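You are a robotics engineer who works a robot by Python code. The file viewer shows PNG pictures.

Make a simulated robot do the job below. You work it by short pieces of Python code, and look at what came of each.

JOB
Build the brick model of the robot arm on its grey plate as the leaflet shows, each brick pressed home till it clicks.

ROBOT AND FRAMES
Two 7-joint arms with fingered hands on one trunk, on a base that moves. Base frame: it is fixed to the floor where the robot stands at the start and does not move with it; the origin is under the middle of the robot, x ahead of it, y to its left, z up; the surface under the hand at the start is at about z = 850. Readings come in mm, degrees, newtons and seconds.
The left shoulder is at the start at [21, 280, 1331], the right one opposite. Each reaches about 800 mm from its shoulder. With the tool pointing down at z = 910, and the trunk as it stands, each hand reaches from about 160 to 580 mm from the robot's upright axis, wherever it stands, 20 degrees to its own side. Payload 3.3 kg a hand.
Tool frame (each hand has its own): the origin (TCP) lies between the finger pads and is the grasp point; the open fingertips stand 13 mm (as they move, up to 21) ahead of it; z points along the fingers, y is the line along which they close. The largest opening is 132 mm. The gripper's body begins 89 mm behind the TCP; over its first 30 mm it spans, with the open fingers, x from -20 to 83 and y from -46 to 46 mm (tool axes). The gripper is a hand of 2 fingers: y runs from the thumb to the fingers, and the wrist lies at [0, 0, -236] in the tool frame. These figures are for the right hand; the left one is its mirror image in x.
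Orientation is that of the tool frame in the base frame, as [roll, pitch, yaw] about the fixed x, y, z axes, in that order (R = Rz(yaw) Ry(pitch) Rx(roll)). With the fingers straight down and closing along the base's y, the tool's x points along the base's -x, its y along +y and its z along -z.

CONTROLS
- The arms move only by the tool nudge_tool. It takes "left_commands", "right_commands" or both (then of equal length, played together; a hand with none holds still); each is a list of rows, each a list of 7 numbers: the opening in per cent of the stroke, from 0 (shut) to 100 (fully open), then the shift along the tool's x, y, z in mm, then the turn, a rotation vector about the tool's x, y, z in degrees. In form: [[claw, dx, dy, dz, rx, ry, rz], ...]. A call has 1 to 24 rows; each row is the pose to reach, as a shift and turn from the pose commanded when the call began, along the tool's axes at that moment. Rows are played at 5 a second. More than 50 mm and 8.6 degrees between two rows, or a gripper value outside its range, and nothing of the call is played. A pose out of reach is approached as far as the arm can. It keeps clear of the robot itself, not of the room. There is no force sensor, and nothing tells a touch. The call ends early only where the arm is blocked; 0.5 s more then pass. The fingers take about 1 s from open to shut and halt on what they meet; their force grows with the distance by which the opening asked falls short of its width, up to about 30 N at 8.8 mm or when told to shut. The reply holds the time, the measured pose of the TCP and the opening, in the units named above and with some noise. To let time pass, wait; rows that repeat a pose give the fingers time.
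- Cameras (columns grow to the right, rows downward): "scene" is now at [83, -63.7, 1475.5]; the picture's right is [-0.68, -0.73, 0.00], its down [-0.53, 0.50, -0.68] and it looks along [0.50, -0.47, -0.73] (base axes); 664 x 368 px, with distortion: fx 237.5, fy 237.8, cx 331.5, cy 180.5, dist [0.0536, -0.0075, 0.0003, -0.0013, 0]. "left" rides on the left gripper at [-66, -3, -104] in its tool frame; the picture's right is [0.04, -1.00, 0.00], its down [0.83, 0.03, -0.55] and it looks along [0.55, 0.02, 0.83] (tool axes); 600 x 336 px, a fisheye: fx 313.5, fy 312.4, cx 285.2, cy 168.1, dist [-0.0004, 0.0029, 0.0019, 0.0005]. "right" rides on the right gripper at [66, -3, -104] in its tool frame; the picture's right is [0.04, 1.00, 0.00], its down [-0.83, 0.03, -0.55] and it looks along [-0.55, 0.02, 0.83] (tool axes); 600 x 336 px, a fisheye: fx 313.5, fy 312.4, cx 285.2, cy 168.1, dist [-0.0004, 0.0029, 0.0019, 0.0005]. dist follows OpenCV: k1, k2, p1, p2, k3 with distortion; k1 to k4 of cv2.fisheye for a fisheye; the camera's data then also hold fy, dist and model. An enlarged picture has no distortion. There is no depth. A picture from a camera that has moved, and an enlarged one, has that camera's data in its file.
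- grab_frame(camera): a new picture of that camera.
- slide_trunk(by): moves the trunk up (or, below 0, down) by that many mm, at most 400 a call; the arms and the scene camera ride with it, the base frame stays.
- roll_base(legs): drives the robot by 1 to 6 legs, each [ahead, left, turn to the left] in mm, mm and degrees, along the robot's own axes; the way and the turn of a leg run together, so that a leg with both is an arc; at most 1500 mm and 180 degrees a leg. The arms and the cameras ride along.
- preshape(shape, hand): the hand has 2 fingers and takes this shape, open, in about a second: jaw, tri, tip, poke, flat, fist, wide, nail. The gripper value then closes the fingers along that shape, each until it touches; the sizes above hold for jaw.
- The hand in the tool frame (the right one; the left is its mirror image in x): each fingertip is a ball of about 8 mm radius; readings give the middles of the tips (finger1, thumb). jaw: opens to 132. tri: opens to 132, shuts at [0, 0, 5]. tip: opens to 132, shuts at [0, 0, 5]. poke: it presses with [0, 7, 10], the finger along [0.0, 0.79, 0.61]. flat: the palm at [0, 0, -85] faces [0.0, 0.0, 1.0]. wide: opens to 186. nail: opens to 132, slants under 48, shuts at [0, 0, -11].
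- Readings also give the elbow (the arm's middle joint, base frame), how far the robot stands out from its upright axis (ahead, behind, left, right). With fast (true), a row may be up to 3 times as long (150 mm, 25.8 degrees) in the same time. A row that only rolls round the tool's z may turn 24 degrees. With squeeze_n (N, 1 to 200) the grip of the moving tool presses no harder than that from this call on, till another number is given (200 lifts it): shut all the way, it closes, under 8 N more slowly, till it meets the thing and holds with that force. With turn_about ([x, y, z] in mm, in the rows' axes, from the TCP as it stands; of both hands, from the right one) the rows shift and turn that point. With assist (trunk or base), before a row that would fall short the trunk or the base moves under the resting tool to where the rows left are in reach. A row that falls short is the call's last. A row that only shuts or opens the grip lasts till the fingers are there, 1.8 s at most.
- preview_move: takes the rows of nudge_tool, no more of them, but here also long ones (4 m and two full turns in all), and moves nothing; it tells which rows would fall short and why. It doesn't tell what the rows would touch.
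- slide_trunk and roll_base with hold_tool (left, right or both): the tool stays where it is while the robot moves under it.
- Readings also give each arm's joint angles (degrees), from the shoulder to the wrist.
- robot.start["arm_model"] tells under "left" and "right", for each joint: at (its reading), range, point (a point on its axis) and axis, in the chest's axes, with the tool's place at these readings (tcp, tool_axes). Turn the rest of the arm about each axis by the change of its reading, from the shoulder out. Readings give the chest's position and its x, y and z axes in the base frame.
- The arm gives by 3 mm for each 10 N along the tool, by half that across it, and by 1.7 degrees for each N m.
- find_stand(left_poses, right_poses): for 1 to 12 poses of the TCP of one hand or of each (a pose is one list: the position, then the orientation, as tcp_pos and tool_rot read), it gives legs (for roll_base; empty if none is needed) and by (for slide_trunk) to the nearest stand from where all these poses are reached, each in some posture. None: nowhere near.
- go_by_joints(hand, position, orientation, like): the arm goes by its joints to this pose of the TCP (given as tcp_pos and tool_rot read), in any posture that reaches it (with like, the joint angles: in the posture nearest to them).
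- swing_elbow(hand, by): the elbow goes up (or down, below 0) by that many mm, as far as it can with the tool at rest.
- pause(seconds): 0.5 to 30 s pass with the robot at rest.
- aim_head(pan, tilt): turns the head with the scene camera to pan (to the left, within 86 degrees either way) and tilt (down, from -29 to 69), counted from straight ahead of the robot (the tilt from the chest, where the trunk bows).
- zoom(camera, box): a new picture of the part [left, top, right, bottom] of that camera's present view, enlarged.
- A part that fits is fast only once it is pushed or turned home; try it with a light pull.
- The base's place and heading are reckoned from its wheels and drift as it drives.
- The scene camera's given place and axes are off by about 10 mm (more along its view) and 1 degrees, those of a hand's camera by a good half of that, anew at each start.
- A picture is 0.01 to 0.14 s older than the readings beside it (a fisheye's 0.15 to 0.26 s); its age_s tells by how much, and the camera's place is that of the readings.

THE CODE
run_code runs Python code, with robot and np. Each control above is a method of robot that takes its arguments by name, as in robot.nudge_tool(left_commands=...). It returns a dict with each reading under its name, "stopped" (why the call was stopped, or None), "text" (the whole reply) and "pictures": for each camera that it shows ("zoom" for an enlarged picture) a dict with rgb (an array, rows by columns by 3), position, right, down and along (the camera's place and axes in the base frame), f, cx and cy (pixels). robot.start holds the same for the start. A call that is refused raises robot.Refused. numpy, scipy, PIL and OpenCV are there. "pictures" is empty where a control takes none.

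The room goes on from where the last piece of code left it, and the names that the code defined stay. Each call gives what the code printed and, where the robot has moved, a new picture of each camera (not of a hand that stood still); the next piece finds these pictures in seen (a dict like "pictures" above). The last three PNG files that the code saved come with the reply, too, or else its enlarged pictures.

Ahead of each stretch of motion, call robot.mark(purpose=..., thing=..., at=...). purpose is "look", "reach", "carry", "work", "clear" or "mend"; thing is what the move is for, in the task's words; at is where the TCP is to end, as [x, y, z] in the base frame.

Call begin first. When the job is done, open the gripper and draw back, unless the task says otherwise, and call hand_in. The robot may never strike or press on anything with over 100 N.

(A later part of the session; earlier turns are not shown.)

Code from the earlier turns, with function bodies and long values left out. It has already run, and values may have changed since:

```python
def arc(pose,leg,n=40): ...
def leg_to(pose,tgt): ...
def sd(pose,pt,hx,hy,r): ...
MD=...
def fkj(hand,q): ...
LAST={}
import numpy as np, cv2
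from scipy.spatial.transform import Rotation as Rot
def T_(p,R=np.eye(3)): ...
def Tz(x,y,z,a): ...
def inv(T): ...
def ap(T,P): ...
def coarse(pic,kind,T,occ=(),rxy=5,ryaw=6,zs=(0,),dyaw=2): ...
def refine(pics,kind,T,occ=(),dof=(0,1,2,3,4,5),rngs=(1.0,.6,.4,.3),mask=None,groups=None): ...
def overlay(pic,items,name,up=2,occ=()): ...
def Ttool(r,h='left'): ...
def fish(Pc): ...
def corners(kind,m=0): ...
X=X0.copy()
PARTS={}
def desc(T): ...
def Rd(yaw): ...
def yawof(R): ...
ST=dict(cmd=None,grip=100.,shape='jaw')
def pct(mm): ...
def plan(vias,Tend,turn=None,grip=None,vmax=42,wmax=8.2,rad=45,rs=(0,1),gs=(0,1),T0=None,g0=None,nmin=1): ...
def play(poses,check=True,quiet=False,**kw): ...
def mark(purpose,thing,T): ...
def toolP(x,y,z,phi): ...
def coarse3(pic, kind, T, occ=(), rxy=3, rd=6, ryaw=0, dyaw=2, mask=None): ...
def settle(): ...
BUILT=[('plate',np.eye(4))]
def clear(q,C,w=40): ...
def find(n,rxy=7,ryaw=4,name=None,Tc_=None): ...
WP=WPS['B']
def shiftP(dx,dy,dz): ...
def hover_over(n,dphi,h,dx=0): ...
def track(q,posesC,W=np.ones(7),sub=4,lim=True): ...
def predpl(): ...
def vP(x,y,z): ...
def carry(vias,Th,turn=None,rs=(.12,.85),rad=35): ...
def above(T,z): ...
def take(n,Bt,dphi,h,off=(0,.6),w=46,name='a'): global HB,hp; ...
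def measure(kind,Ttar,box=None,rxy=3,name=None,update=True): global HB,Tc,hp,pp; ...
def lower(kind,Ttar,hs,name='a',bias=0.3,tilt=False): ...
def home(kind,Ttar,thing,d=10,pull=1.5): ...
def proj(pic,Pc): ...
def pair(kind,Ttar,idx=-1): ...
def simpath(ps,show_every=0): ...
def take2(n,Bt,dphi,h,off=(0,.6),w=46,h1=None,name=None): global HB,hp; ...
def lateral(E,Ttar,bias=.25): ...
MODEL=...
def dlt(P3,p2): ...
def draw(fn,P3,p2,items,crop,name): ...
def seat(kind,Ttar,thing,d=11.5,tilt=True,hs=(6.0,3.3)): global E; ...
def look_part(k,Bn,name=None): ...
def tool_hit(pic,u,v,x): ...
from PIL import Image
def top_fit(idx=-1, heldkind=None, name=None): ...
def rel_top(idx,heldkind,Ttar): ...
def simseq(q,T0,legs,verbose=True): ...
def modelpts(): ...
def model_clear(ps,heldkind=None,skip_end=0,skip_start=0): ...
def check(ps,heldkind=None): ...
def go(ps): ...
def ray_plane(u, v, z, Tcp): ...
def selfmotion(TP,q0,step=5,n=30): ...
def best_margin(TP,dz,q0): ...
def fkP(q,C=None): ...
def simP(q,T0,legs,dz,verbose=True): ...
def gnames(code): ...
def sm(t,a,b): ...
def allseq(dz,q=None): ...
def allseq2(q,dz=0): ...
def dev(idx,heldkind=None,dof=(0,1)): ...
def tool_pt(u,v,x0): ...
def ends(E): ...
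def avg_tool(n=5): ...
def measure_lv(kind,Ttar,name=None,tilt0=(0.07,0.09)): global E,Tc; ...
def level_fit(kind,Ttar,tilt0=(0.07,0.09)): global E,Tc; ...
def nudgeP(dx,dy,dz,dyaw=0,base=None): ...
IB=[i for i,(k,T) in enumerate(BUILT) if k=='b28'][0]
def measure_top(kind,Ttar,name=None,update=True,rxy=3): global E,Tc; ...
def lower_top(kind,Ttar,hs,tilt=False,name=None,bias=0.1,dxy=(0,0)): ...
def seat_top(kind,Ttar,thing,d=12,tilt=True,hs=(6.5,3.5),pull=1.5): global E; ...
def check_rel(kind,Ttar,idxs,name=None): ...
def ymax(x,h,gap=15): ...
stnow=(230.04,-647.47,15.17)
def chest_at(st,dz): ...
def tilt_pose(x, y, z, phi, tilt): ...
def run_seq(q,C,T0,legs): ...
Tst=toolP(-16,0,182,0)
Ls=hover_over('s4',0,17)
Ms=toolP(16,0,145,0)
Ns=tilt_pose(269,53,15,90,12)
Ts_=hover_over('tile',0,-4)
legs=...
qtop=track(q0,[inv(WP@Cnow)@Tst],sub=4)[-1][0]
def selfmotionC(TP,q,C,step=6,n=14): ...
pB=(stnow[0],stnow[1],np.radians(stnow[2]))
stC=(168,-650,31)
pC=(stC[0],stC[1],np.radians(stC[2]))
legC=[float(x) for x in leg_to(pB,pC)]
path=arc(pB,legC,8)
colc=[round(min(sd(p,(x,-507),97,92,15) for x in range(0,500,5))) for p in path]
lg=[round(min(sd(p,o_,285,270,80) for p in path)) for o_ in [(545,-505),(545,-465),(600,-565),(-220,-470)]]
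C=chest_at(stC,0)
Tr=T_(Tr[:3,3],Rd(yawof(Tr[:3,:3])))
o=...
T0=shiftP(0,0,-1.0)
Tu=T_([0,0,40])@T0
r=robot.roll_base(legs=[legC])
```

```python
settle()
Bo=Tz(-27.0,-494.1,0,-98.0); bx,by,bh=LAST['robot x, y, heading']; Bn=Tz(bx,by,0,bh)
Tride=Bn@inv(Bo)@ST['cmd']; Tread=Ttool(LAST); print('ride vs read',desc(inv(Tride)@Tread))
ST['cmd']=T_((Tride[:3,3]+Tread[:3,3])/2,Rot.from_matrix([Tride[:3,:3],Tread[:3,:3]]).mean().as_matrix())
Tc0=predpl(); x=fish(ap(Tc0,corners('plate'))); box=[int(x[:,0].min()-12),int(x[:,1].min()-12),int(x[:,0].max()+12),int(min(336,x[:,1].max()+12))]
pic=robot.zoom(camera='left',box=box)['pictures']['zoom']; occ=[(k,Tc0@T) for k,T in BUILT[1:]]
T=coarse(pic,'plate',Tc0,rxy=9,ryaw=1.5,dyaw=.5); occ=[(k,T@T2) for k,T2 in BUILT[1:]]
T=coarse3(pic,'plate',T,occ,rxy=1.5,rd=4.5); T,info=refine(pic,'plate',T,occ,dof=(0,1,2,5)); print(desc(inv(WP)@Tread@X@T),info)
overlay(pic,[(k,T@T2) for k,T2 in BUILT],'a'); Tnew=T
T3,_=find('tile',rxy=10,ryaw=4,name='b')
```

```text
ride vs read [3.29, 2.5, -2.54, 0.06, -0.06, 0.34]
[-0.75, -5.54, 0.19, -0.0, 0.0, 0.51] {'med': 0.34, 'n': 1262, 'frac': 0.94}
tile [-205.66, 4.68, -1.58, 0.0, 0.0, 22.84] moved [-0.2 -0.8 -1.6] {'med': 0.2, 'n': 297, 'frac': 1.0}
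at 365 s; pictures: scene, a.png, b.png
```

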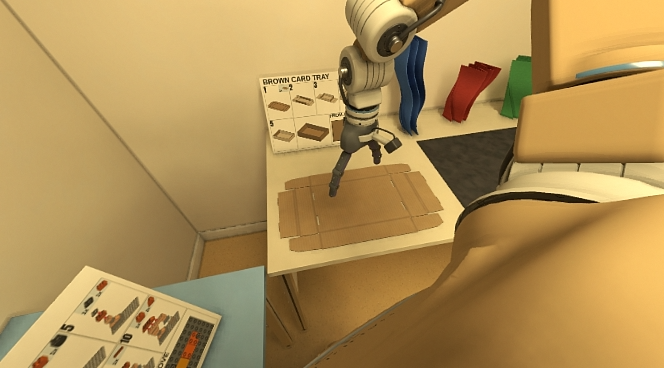

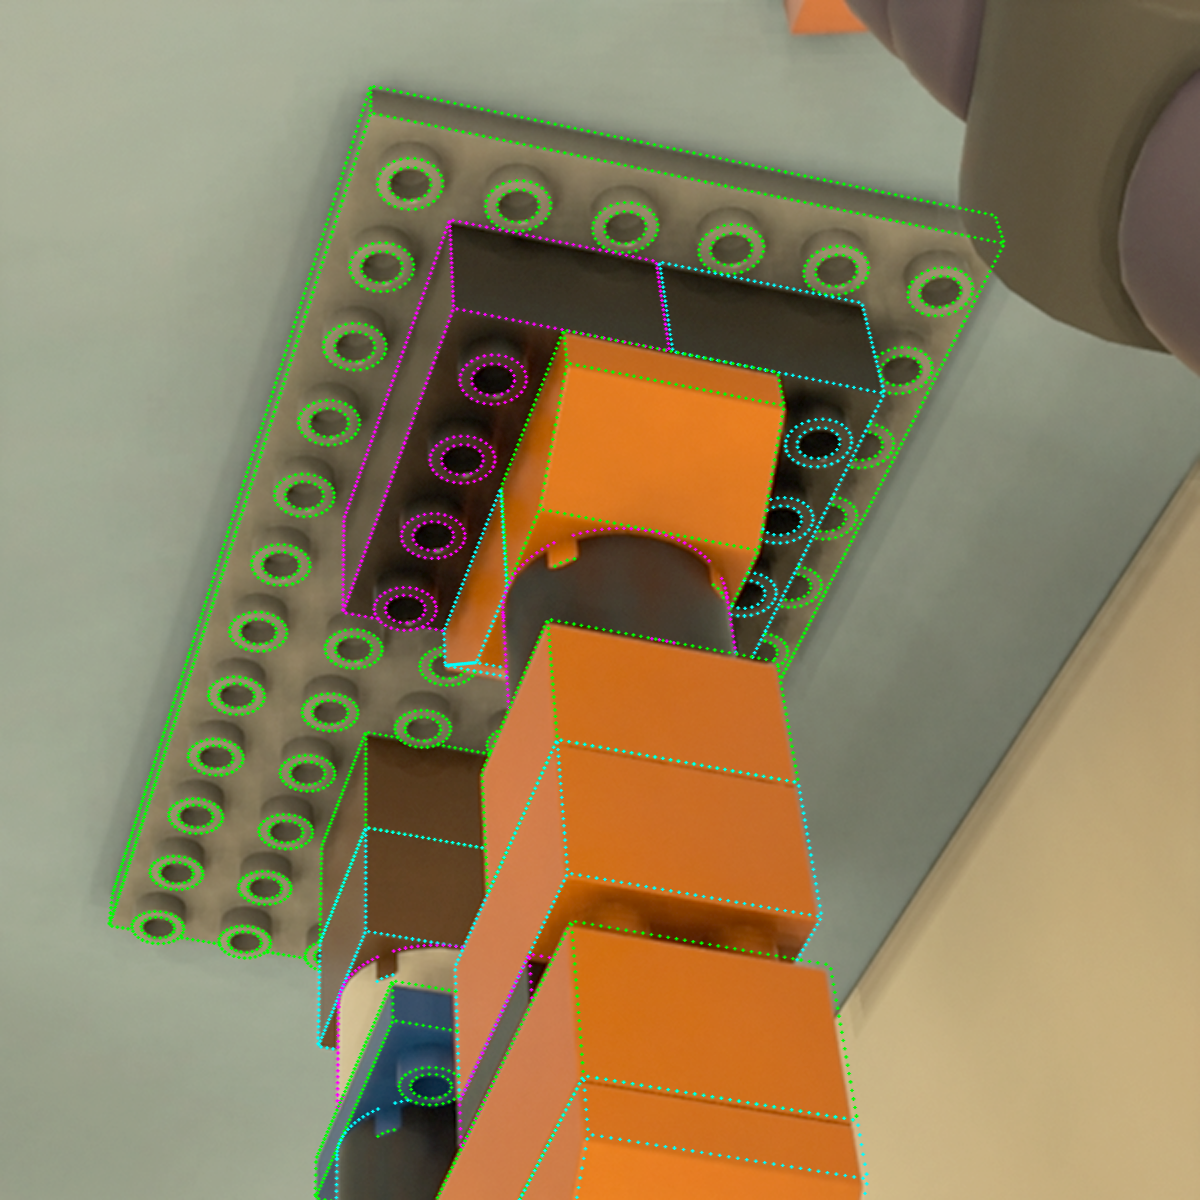

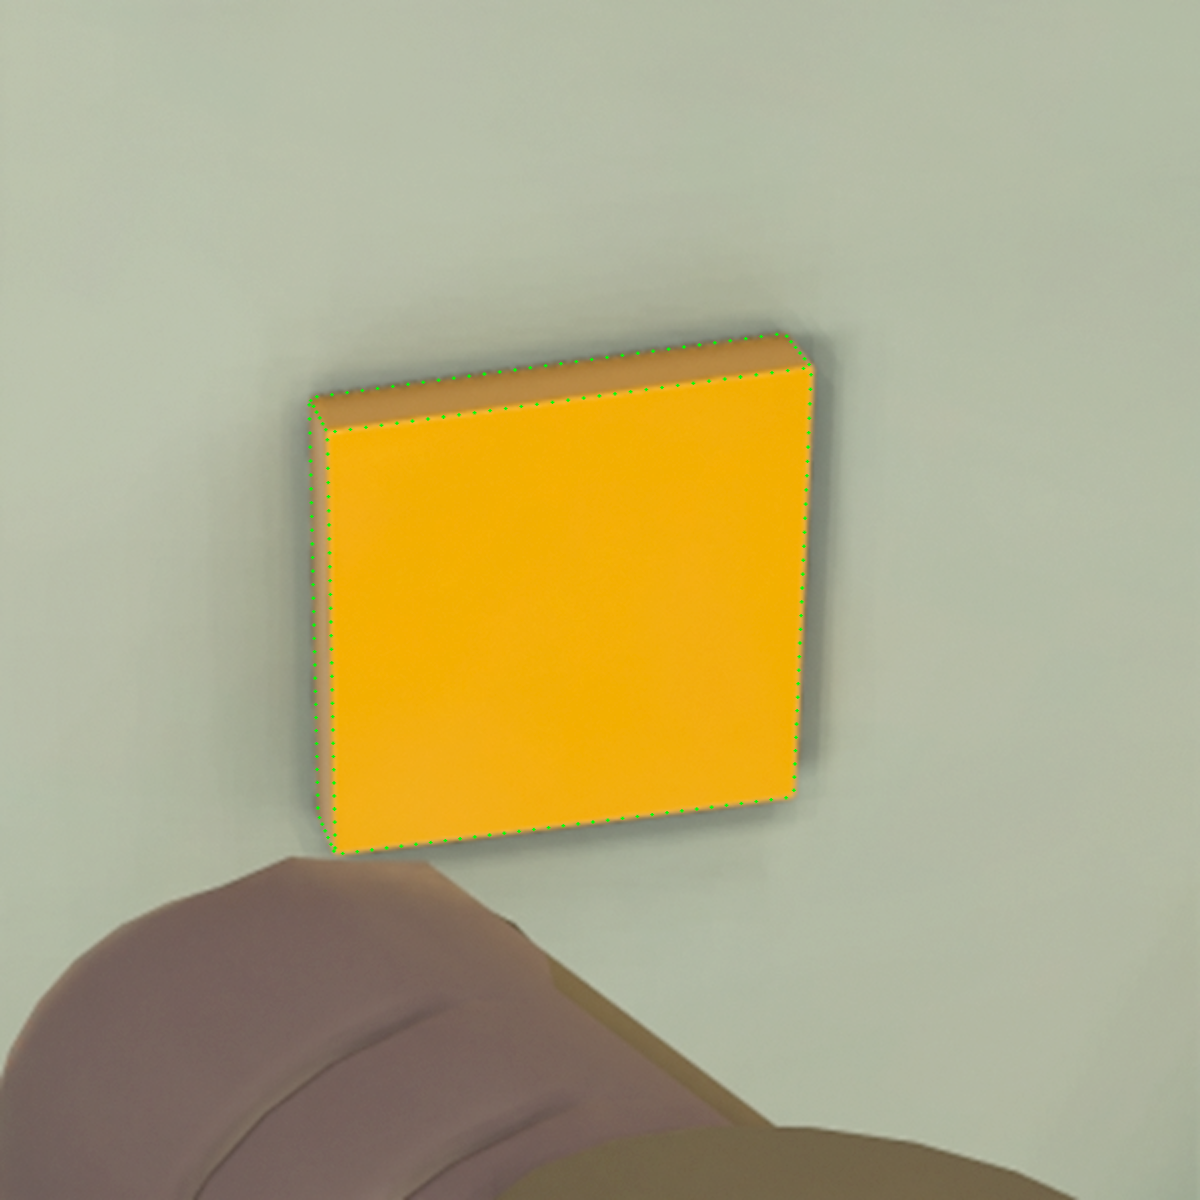

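```python
import inspect
WPL=WP@Tz(-0.5,-5,0,0.5)
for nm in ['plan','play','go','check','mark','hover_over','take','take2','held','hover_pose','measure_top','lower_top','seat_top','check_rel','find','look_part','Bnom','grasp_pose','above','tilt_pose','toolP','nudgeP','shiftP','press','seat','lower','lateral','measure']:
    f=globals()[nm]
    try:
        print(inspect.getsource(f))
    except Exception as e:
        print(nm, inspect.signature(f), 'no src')
```

```text
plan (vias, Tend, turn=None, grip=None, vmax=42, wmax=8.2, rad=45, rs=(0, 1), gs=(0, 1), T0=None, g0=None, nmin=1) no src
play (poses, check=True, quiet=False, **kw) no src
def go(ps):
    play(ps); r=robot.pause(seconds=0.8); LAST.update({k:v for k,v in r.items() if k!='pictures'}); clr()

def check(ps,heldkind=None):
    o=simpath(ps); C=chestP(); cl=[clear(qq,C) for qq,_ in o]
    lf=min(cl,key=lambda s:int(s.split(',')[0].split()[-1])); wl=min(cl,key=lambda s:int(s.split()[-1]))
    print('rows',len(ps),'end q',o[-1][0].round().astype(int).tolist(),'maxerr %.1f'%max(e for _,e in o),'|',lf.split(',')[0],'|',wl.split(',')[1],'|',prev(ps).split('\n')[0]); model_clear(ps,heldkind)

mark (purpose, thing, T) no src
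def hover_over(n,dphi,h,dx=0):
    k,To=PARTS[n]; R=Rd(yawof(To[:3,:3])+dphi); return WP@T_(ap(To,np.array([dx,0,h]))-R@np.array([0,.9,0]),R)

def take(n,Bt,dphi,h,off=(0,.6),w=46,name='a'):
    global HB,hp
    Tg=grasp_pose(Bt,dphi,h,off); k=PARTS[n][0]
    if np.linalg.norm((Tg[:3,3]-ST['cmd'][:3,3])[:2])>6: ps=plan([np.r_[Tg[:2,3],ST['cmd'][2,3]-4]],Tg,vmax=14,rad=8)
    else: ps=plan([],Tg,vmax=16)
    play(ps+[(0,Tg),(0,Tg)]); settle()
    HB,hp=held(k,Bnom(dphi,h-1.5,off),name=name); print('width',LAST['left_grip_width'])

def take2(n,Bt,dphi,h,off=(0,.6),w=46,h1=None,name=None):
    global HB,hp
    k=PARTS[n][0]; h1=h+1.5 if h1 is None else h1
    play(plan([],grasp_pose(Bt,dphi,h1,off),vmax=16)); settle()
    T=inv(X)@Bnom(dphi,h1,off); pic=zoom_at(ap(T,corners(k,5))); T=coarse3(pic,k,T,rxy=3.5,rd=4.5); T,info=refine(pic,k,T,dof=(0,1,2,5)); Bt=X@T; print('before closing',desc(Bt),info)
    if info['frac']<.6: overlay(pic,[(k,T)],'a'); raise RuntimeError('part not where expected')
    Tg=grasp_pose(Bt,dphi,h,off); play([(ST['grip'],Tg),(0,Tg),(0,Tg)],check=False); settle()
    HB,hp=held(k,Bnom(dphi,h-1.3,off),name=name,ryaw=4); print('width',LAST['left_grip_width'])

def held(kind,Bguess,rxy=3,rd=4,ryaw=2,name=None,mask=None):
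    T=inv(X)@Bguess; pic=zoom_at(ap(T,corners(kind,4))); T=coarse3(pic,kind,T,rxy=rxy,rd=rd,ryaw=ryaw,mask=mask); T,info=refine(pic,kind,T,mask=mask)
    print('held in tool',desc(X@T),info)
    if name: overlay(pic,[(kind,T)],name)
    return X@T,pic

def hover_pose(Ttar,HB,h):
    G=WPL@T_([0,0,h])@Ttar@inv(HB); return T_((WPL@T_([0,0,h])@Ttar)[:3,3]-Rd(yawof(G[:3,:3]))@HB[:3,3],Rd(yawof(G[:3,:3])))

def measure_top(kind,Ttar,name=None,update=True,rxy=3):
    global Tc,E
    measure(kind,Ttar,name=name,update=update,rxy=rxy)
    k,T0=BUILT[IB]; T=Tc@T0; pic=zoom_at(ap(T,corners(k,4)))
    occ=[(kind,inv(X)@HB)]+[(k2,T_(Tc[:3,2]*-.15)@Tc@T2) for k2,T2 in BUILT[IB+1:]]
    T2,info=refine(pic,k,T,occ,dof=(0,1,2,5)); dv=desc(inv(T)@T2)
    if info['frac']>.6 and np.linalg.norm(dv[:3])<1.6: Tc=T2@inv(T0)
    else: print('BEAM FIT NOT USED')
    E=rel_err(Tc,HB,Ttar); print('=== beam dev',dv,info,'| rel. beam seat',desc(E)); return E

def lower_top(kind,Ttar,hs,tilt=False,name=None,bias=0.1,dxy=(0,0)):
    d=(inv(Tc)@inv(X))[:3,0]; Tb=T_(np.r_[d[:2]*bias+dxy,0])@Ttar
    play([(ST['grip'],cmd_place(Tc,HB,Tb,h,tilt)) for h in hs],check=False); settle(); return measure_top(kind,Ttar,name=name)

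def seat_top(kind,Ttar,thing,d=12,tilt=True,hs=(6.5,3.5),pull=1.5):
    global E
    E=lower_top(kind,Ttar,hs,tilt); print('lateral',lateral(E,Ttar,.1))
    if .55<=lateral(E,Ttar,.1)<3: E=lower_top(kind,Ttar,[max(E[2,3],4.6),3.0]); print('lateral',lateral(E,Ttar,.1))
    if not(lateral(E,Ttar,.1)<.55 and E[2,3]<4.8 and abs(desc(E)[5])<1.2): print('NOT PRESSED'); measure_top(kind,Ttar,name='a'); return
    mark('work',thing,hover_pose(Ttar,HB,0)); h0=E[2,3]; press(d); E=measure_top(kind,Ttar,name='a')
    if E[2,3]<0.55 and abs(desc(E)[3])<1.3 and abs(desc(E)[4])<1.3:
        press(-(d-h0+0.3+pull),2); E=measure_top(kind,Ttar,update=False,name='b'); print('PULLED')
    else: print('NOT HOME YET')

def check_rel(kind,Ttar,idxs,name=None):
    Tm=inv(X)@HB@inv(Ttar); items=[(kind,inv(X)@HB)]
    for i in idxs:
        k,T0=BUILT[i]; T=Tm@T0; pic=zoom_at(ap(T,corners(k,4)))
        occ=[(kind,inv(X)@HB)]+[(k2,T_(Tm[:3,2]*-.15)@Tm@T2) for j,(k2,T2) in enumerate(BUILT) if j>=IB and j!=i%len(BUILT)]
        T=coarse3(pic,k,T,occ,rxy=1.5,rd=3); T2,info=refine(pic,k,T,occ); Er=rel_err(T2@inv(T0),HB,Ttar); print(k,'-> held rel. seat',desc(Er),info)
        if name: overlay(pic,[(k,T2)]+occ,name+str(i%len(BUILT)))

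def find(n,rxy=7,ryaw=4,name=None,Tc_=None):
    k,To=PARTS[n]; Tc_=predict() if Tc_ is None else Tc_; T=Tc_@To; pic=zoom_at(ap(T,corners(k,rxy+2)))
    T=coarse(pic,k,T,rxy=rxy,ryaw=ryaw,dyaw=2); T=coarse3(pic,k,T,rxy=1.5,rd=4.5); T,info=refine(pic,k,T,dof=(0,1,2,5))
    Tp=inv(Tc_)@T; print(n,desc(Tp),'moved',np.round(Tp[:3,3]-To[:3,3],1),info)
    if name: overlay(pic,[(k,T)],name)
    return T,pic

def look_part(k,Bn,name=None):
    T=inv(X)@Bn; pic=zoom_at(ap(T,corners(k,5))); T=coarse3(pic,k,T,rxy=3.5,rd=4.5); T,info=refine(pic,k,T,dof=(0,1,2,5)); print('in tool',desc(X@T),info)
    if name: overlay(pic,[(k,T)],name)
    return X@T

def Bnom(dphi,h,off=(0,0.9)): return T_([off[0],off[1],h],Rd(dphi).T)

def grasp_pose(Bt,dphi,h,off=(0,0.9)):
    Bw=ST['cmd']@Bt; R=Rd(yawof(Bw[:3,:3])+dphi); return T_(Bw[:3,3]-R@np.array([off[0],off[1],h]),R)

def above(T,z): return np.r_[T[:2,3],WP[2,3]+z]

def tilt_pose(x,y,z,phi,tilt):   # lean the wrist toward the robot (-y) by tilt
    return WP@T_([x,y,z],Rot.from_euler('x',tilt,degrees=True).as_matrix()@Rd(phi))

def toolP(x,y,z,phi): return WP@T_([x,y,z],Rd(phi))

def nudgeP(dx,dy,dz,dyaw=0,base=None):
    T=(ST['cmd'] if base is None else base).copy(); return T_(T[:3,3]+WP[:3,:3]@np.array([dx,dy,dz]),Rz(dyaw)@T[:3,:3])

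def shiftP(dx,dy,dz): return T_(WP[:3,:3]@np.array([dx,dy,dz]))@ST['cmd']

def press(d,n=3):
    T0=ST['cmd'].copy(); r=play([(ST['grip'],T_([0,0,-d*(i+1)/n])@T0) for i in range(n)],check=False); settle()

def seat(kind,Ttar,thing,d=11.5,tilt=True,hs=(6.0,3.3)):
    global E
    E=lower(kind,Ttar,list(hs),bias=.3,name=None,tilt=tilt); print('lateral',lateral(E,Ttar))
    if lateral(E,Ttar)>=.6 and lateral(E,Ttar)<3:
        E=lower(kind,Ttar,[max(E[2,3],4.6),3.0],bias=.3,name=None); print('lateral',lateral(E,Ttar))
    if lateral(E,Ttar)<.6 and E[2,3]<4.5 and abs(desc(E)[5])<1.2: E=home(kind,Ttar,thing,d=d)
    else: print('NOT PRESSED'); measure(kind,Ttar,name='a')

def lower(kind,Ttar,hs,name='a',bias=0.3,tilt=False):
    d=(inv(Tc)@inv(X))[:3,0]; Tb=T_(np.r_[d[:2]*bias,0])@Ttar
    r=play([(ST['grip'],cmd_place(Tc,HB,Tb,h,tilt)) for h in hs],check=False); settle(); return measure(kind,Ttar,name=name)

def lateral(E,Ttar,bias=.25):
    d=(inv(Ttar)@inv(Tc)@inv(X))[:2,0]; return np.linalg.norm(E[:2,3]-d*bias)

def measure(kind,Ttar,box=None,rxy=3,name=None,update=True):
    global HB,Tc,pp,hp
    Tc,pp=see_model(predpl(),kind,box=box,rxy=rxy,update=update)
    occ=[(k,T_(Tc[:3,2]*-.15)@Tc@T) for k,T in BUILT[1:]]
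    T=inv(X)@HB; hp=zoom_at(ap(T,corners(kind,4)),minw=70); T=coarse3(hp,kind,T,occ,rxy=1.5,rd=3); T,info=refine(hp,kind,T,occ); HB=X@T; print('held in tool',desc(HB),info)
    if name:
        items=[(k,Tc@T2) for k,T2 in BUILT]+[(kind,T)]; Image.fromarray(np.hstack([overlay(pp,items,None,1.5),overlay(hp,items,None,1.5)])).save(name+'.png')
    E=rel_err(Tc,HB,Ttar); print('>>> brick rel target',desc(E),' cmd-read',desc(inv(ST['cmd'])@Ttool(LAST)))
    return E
at 365 s; pictures: none, as the robot has not moved
```

```python
print(desc(inv(WP)@ST['cmd']), ST['grip'])
print(PARTS.keys())
for n in ['s4','tile','one']: print(n,PARTS[n][0],desc(PARTS[n][1]))
r=robot.grab_frame(camera='left'); Image.fromarray(r['pictures']['left']['rgb']).resize((1200,672)).save('a.png')
for i,m in enumerate(MODEL): print(i,m[0],desc(m[1]) if hasattr(m[1],'shape') else m[1:])
print(len(BUILT),IB)
```

```text
[-242.96, -95.74, 185.33, 179.47, 0.97, 16.64] 34.84848484848485
dict_keys(['tile', 's4', 'one'])
s4 slope [-143.3, 10.0, 0.0, 0.0, 0.0, 17.5]
tile tile [-205.5, 5.5, 0.0, 0.0, 0.0, 22.4]
one one [269.3, 52.8, 0.0, 0.0, 0.0, 0.0]
0 plate [0.0, 0.0, 0.0, 0.0, 0.0, 0.0]
1 b24 [-48.0, 16.0, 6.4, 0.0, 0.0, 0.0]
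2 b24 [-48.0, -16.0, 6.4, 0.0, 0.0, 0.0]
3 slope [-64.0, 0.0, 25.6, 0.0, 0.0, 180.0]
4 slope [-32.0, 0.0, 25.6, 0.0, 0.0, 0.0]
5 round [-48.0, 0.0, 44.8, 0.0, 0.0, 0.0]
6 b22 [-48.0, 0.0, 64.0, 0.0, 0.0, 0.0]
7 b23 [-40.0, 0.0, 83.2, 0.0, 0.0, 0.0]
8 p22 [-32.0, 0.0, 102.4, 0.0, 0.0, 0.0]
9 b22 [48.0, 0.0, 6.4, 0.0, 0.0, 0.0]
10 b22 [48.0, 0.0, 25.6, 0.0, 0.0, 0.0]
11 round [48.0, 0.0, 44.8, 0.0, 0.0, 0.0]
12 p23 [40.0, 0.0, 64.0, 0.0, 0.0, 0.0]
13 round [48.0, 0.0, 70.4, 0.0, 0.0, 0.0]
14 b22 [48.0, 0.0, 89.6, 0.0, 0.0, 0.0]
15 b28 [0.0, 0.0, 108.8, 0.0, 0.0, 0.0]
16 slope [-48.0, 0.0, 128.0, 0.0, 0.0, 180.0]
17 b22 [-16.0, 0.0, 128.0, 0.0, 0.0, 0.0]
18 slope [16.0, 0.0, 128.0, 0.0, 0.0, 0.0]
19 one [56.0, -8.0, 128.0, 0.0, 0.0, 0.0]
20 tile [-16.0, 0.0, 147.2, 0.0, 0.0, 0.0]
18 15
at 365 s; pictures: a.png
```

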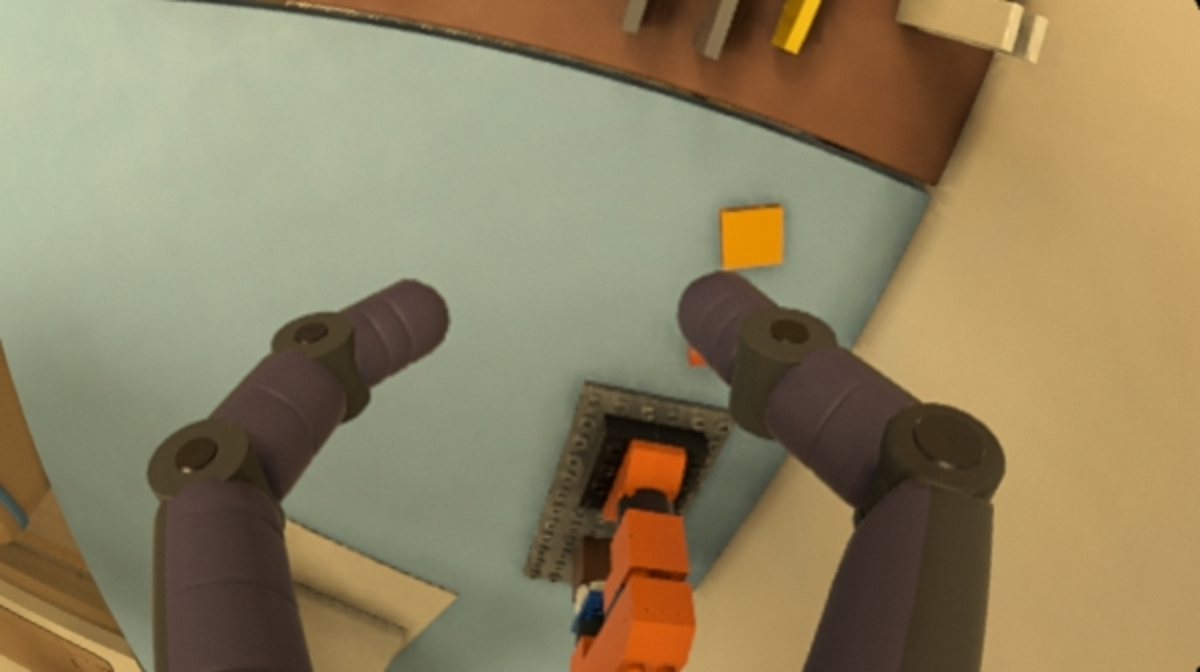

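```python
import os
print(os.listdir('.'))
r=robot.grab_frame(camera='scene'); Image.fromarray(r['pictures']['scene']['rgb']).resize((1328,736)).save('a.png')
```

```text
['now.json', '.link', 'r15.png', 'r16.png', 'mot.py', '.new', 'a.png', '.mark', 'c.png', '.shown', 'z1.png', 'vis.py', 'printed.txt', 'pics', 'z2.png', 'b.png']
at 365 s; pictures: a.png
```

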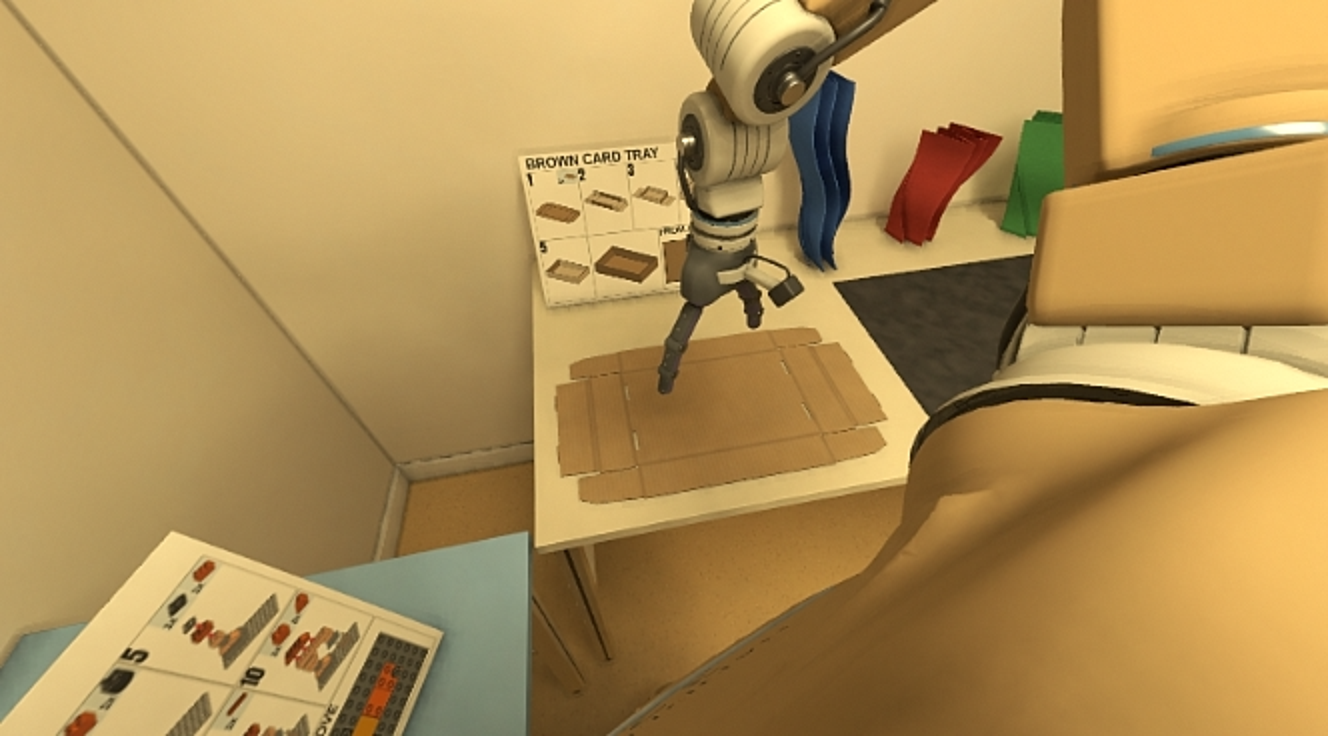

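```python
fs=sorted(os.listdir('pics')); print(len(fs),fs[:30])
for f in ['z1.png','z2.png','r15.png','r16.png','c.png']:
    print(f,Image.open(f).size)
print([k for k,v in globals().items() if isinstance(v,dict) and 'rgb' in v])
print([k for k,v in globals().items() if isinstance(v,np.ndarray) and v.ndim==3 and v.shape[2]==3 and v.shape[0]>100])
```

```text
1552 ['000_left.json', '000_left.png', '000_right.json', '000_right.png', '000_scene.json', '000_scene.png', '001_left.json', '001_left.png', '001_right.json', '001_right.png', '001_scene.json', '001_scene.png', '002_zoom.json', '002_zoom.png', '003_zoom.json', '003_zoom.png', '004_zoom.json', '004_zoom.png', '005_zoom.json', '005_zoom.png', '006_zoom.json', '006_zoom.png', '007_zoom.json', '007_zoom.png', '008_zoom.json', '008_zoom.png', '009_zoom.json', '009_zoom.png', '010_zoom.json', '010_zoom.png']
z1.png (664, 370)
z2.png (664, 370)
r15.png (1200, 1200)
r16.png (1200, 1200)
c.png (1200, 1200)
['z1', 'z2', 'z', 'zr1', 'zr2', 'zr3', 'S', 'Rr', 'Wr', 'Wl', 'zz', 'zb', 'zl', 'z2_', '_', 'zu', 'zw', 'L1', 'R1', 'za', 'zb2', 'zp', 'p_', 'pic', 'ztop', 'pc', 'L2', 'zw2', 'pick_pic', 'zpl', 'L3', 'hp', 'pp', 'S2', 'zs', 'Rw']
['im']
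at 365 s; pictures: none, as the robot has not moved
```

```python
from PIL import ImageDraw
zs_=[f for f in fs if f.endswith('zoom.png')]
zs_=sorted(zs_,key=lambda s:int(s.split('_')[0]))[:36]
sheet=Image.new('RGB',(6*260,6*150))
for i,f in enumerate(zs_):
    im_=Image.open('pics/'+f).convert('RGB'); im_.thumbnail((258,148)); ImageDraw.Draw(im_).text((2,2),f,fill=(0,0,255)); sheet.paste(im_,((i%6)*260,(i//6)*150))
sheet.save('a.png')
```

```text
at 365 s; pictures: a.png
```

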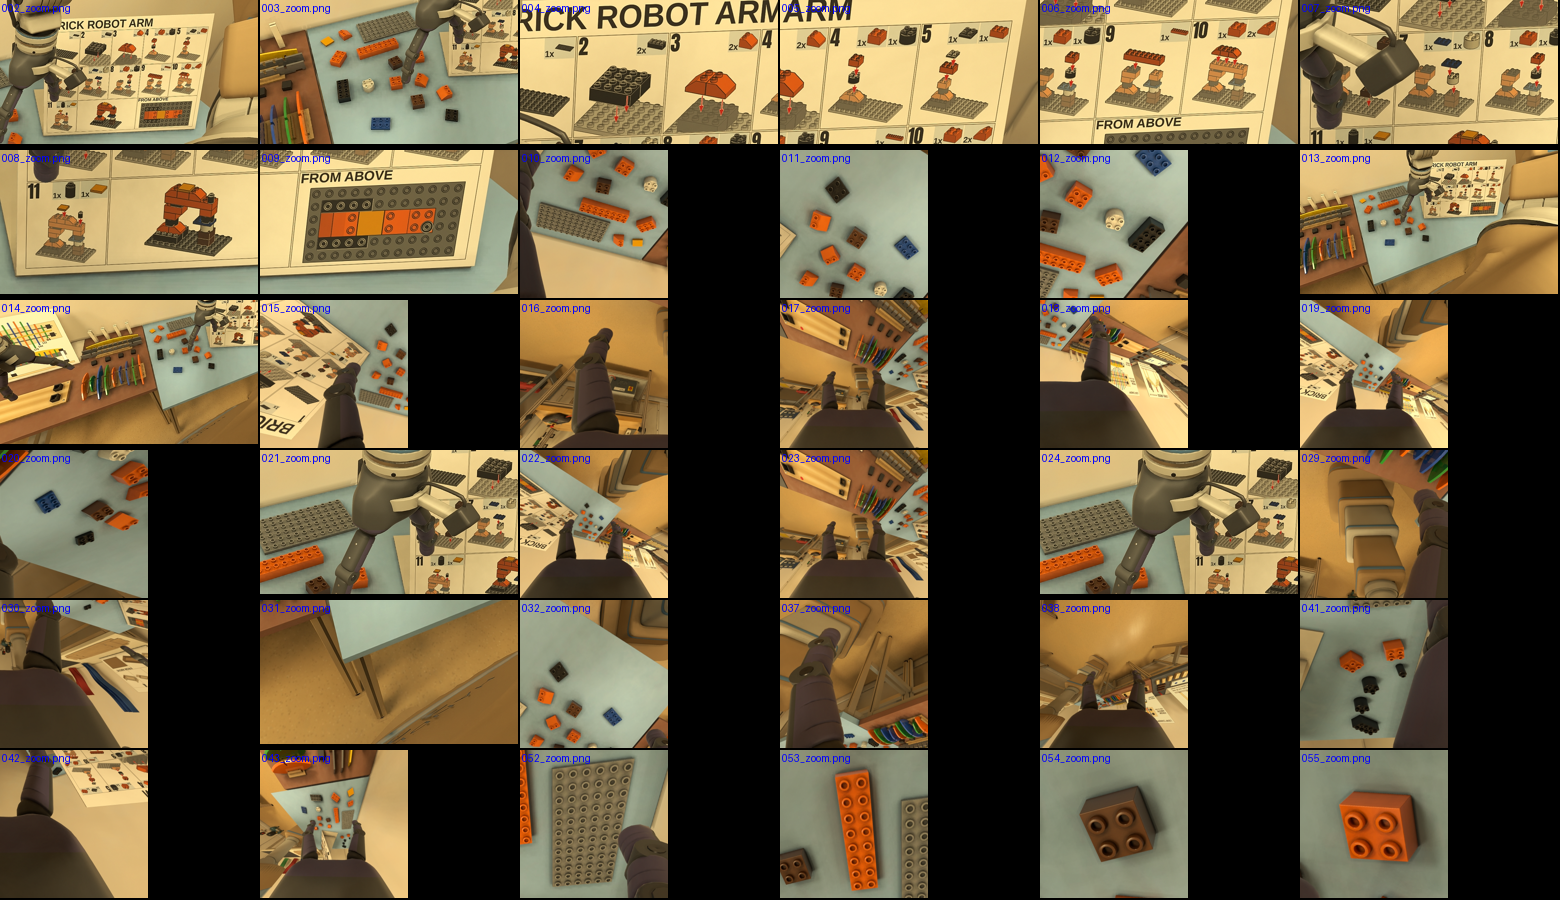

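```python
a=Image.open('pics/008_zoom.png').convert('RGB'); b=Image.open('pics/009_zoom.png').convert('RGB'); c=Image.open('pics/006_zoom.png').convert('RGB')
a.resize((a.width*2,a.height*2),Image.LANCZOS).save('a.png'); b.resize((b.width*2,b.height*2),Image.LANCZOS).save('b.png'); c.resize((c.width*2,c.height*2),Image.LANCZOS).save('c.png')
```

```text
at 365 s; pictures: a.png, b.png, c.png
```

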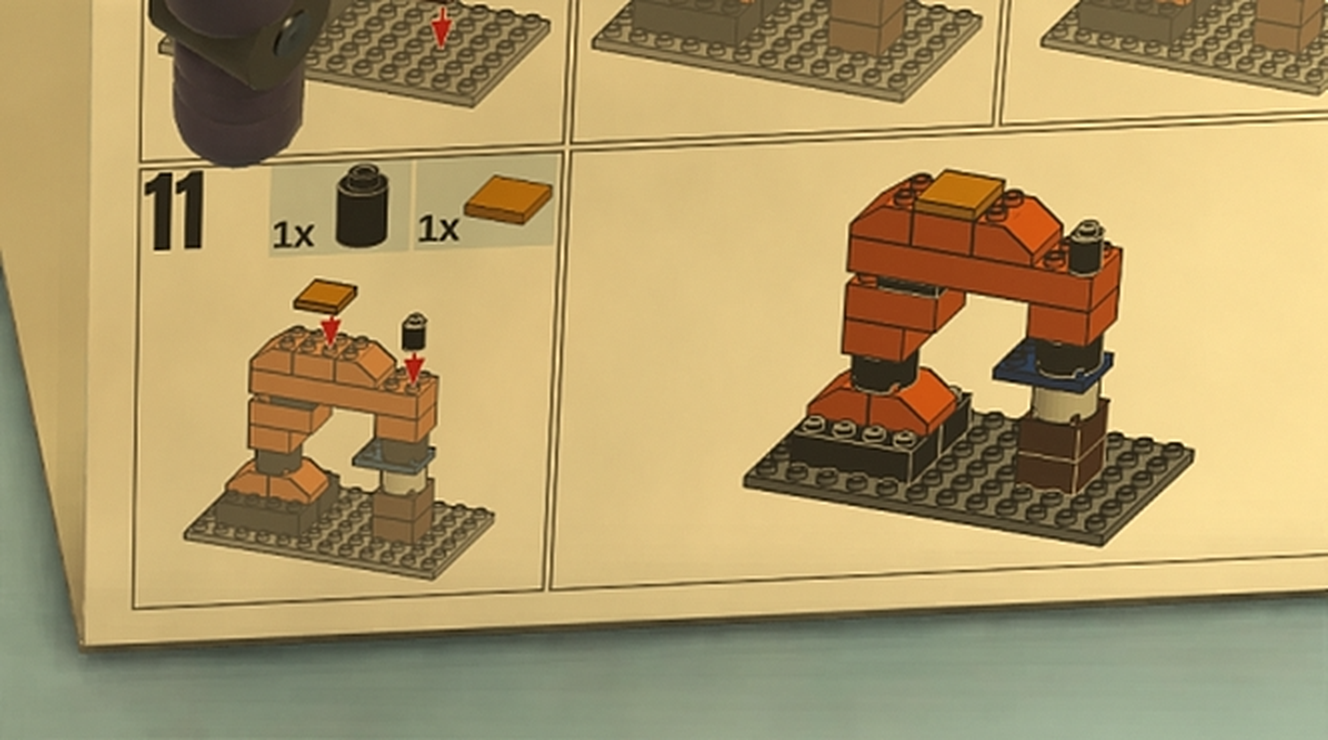

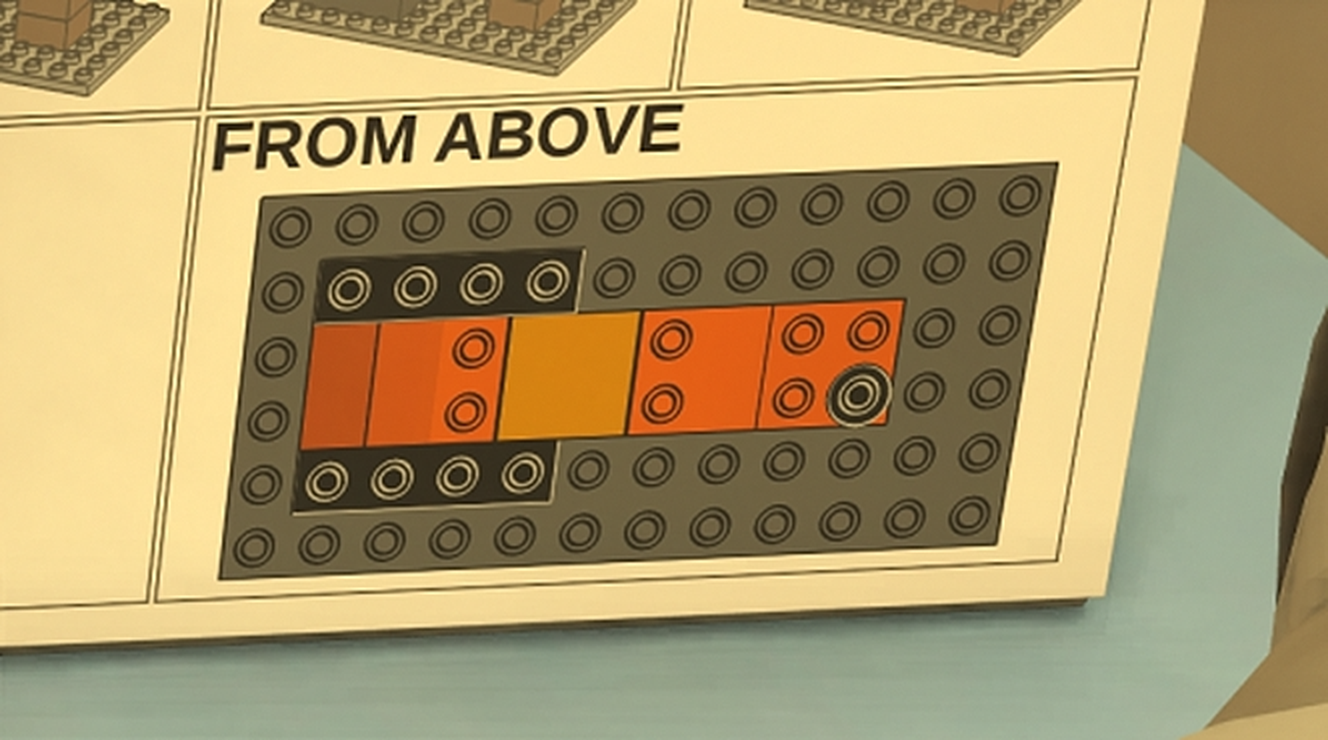

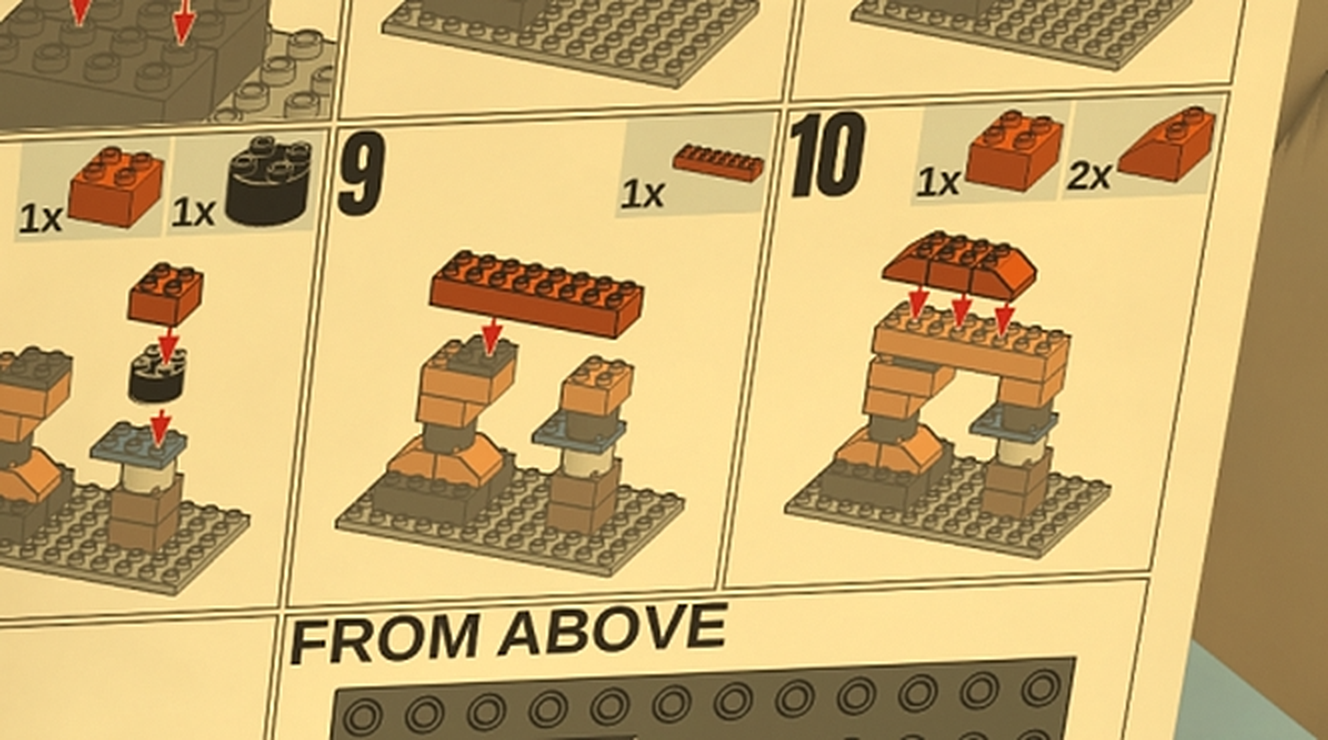

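```python
Th=hover_over('s4',0,42)
mark('reach','last orange slope brick',hover_over('s4',0,17.8))
ps=plan([above(Th,90)],Th)
check(ps)
```

```text
rows 7 end q [-11, 90, -58, 61, -23, 27, -25] maxerr 0.0 | leaflet fore 234 |  wall f2 28 | every row is in reach
model clearance: f2b 172, f1b 149, f1b 116, f1 82, hand 54, hand 37, hand 33
at 365 s; pictures: scene
```

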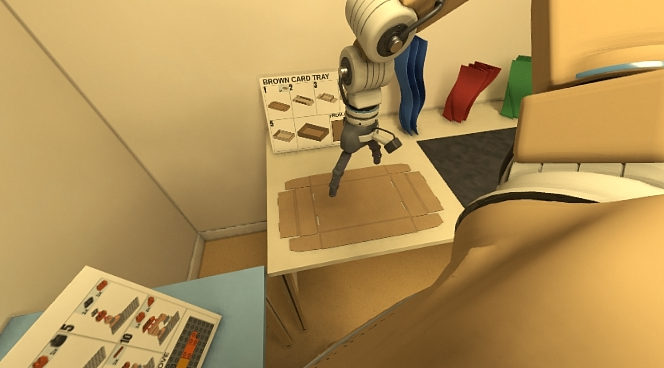

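```python
go(ps)
T,pic=find('s4',name='a'); Bt=X@T; print(desc(Bt))
```

```text
t 367.6 rows 7 err(tool) [0.61, 1.97, -1.58, -0.3, 0.1, -0.07] w 47.4 tips [[0.3, 31.6, 5.4], [0.2, -31.0, 4.6]] q [-11.0, 90.7, -61.7, 62.2, -19.3, 27.4, -22.7]
leaflet fore 238, wall f2 31 elbow [-103. -145.  498.]
s4 [-144.19, 9.61, -0.06, 0.0, 0.0, 17.87] moved [-0.9 -0.4 -0.1] {'med': 0.43, 'n': 466, 'frac': 0.99}
[-1.73, -0.91, 43.74, -179.8, -0.1, -0.31]
at 368 s; pictures: scene, left, a.png
```

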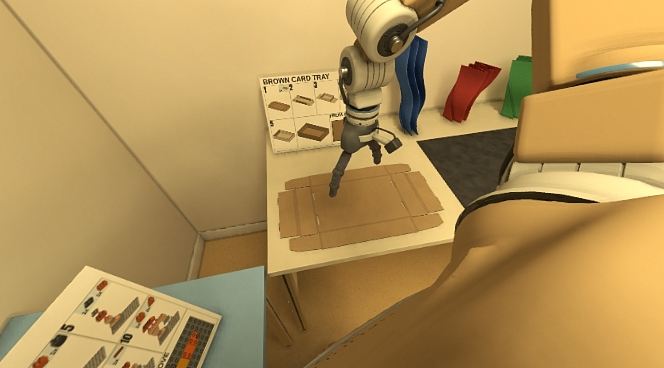

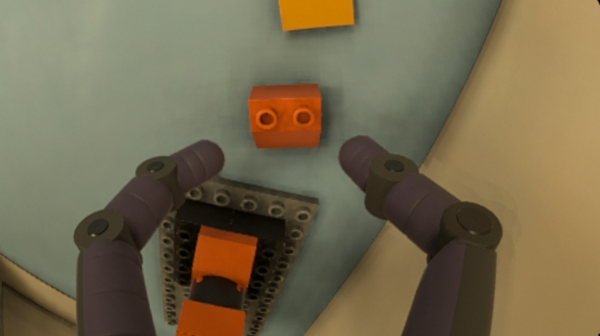

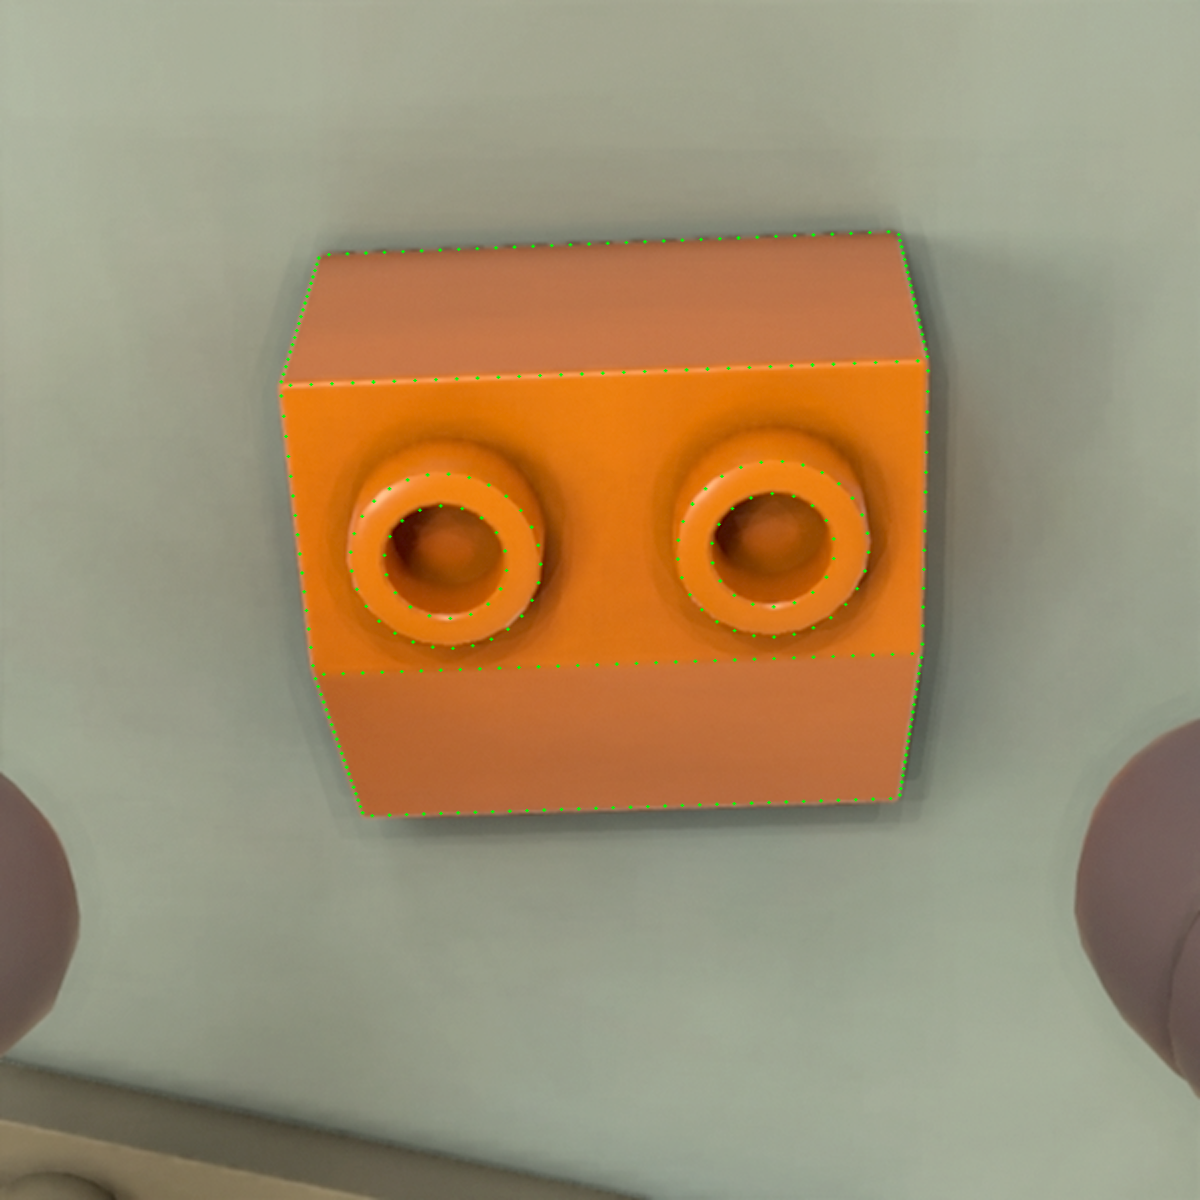

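```python
r=robot.grab_frame(camera='left'); print({k:r[k] for k in r if 'left_tcp' in k or 'left_tool' in k})
T,pic=find('s4'); Bt=X@T; print(desc(Bt))
print(desc(inv(ST['cmd'])@Ttool(LAST)))
```

```text
{}
s4 [-144.2, 9.61, -0.06, 0.0, 0.0, 17.87] moved [-0.9 -0.4 -0.1] {'med': 0.42, 'n': 465, 'frac': 0.99}
[-1.73, -0.91, 43.74, -179.8, -0.1, -0.31]
[0.69, 1.76, -1.68, -0.2, 0.1, -0.07]
at 368 s; pictures: 991_zoom.png
```

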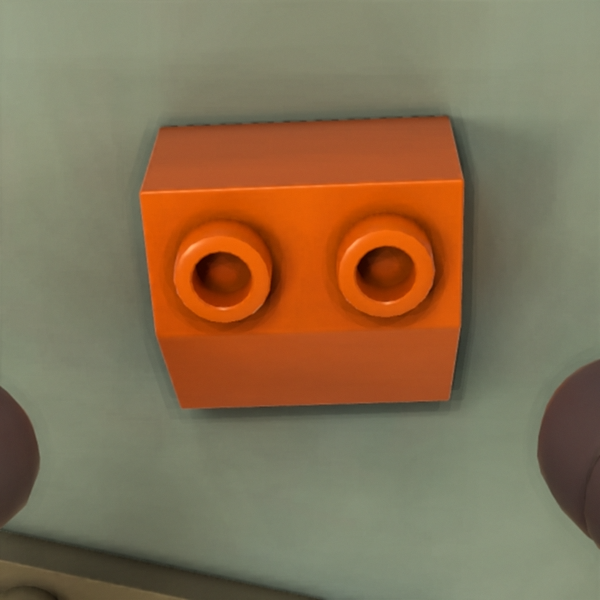

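```python
ST['cmd']=ST['cmd']@T_([0.65,1.85,-1.6])
take('s4',Bt,0,17.8,off=(1,.6),name='a')
```

```text
t 370.6 rows 4 err(tool) [-2.06, 0.28, -0.12, -0.2, 0.1, 0.24] w 28.6 tips [[0.6, 21.7, 4.0], [0.2, -19.9, 4.3]] q [-7.3, 83.8, -60.1, 53.3, -25.3, 27.8, -29.6]
held in tool [0.76, 1.32, 16.08, -179.53, 0.39, -0.1] {'med': 0.27, 'n': 441, 'frac': 0.94}
width 28.4
at 371 s; pictures: scene, left, a.png
```

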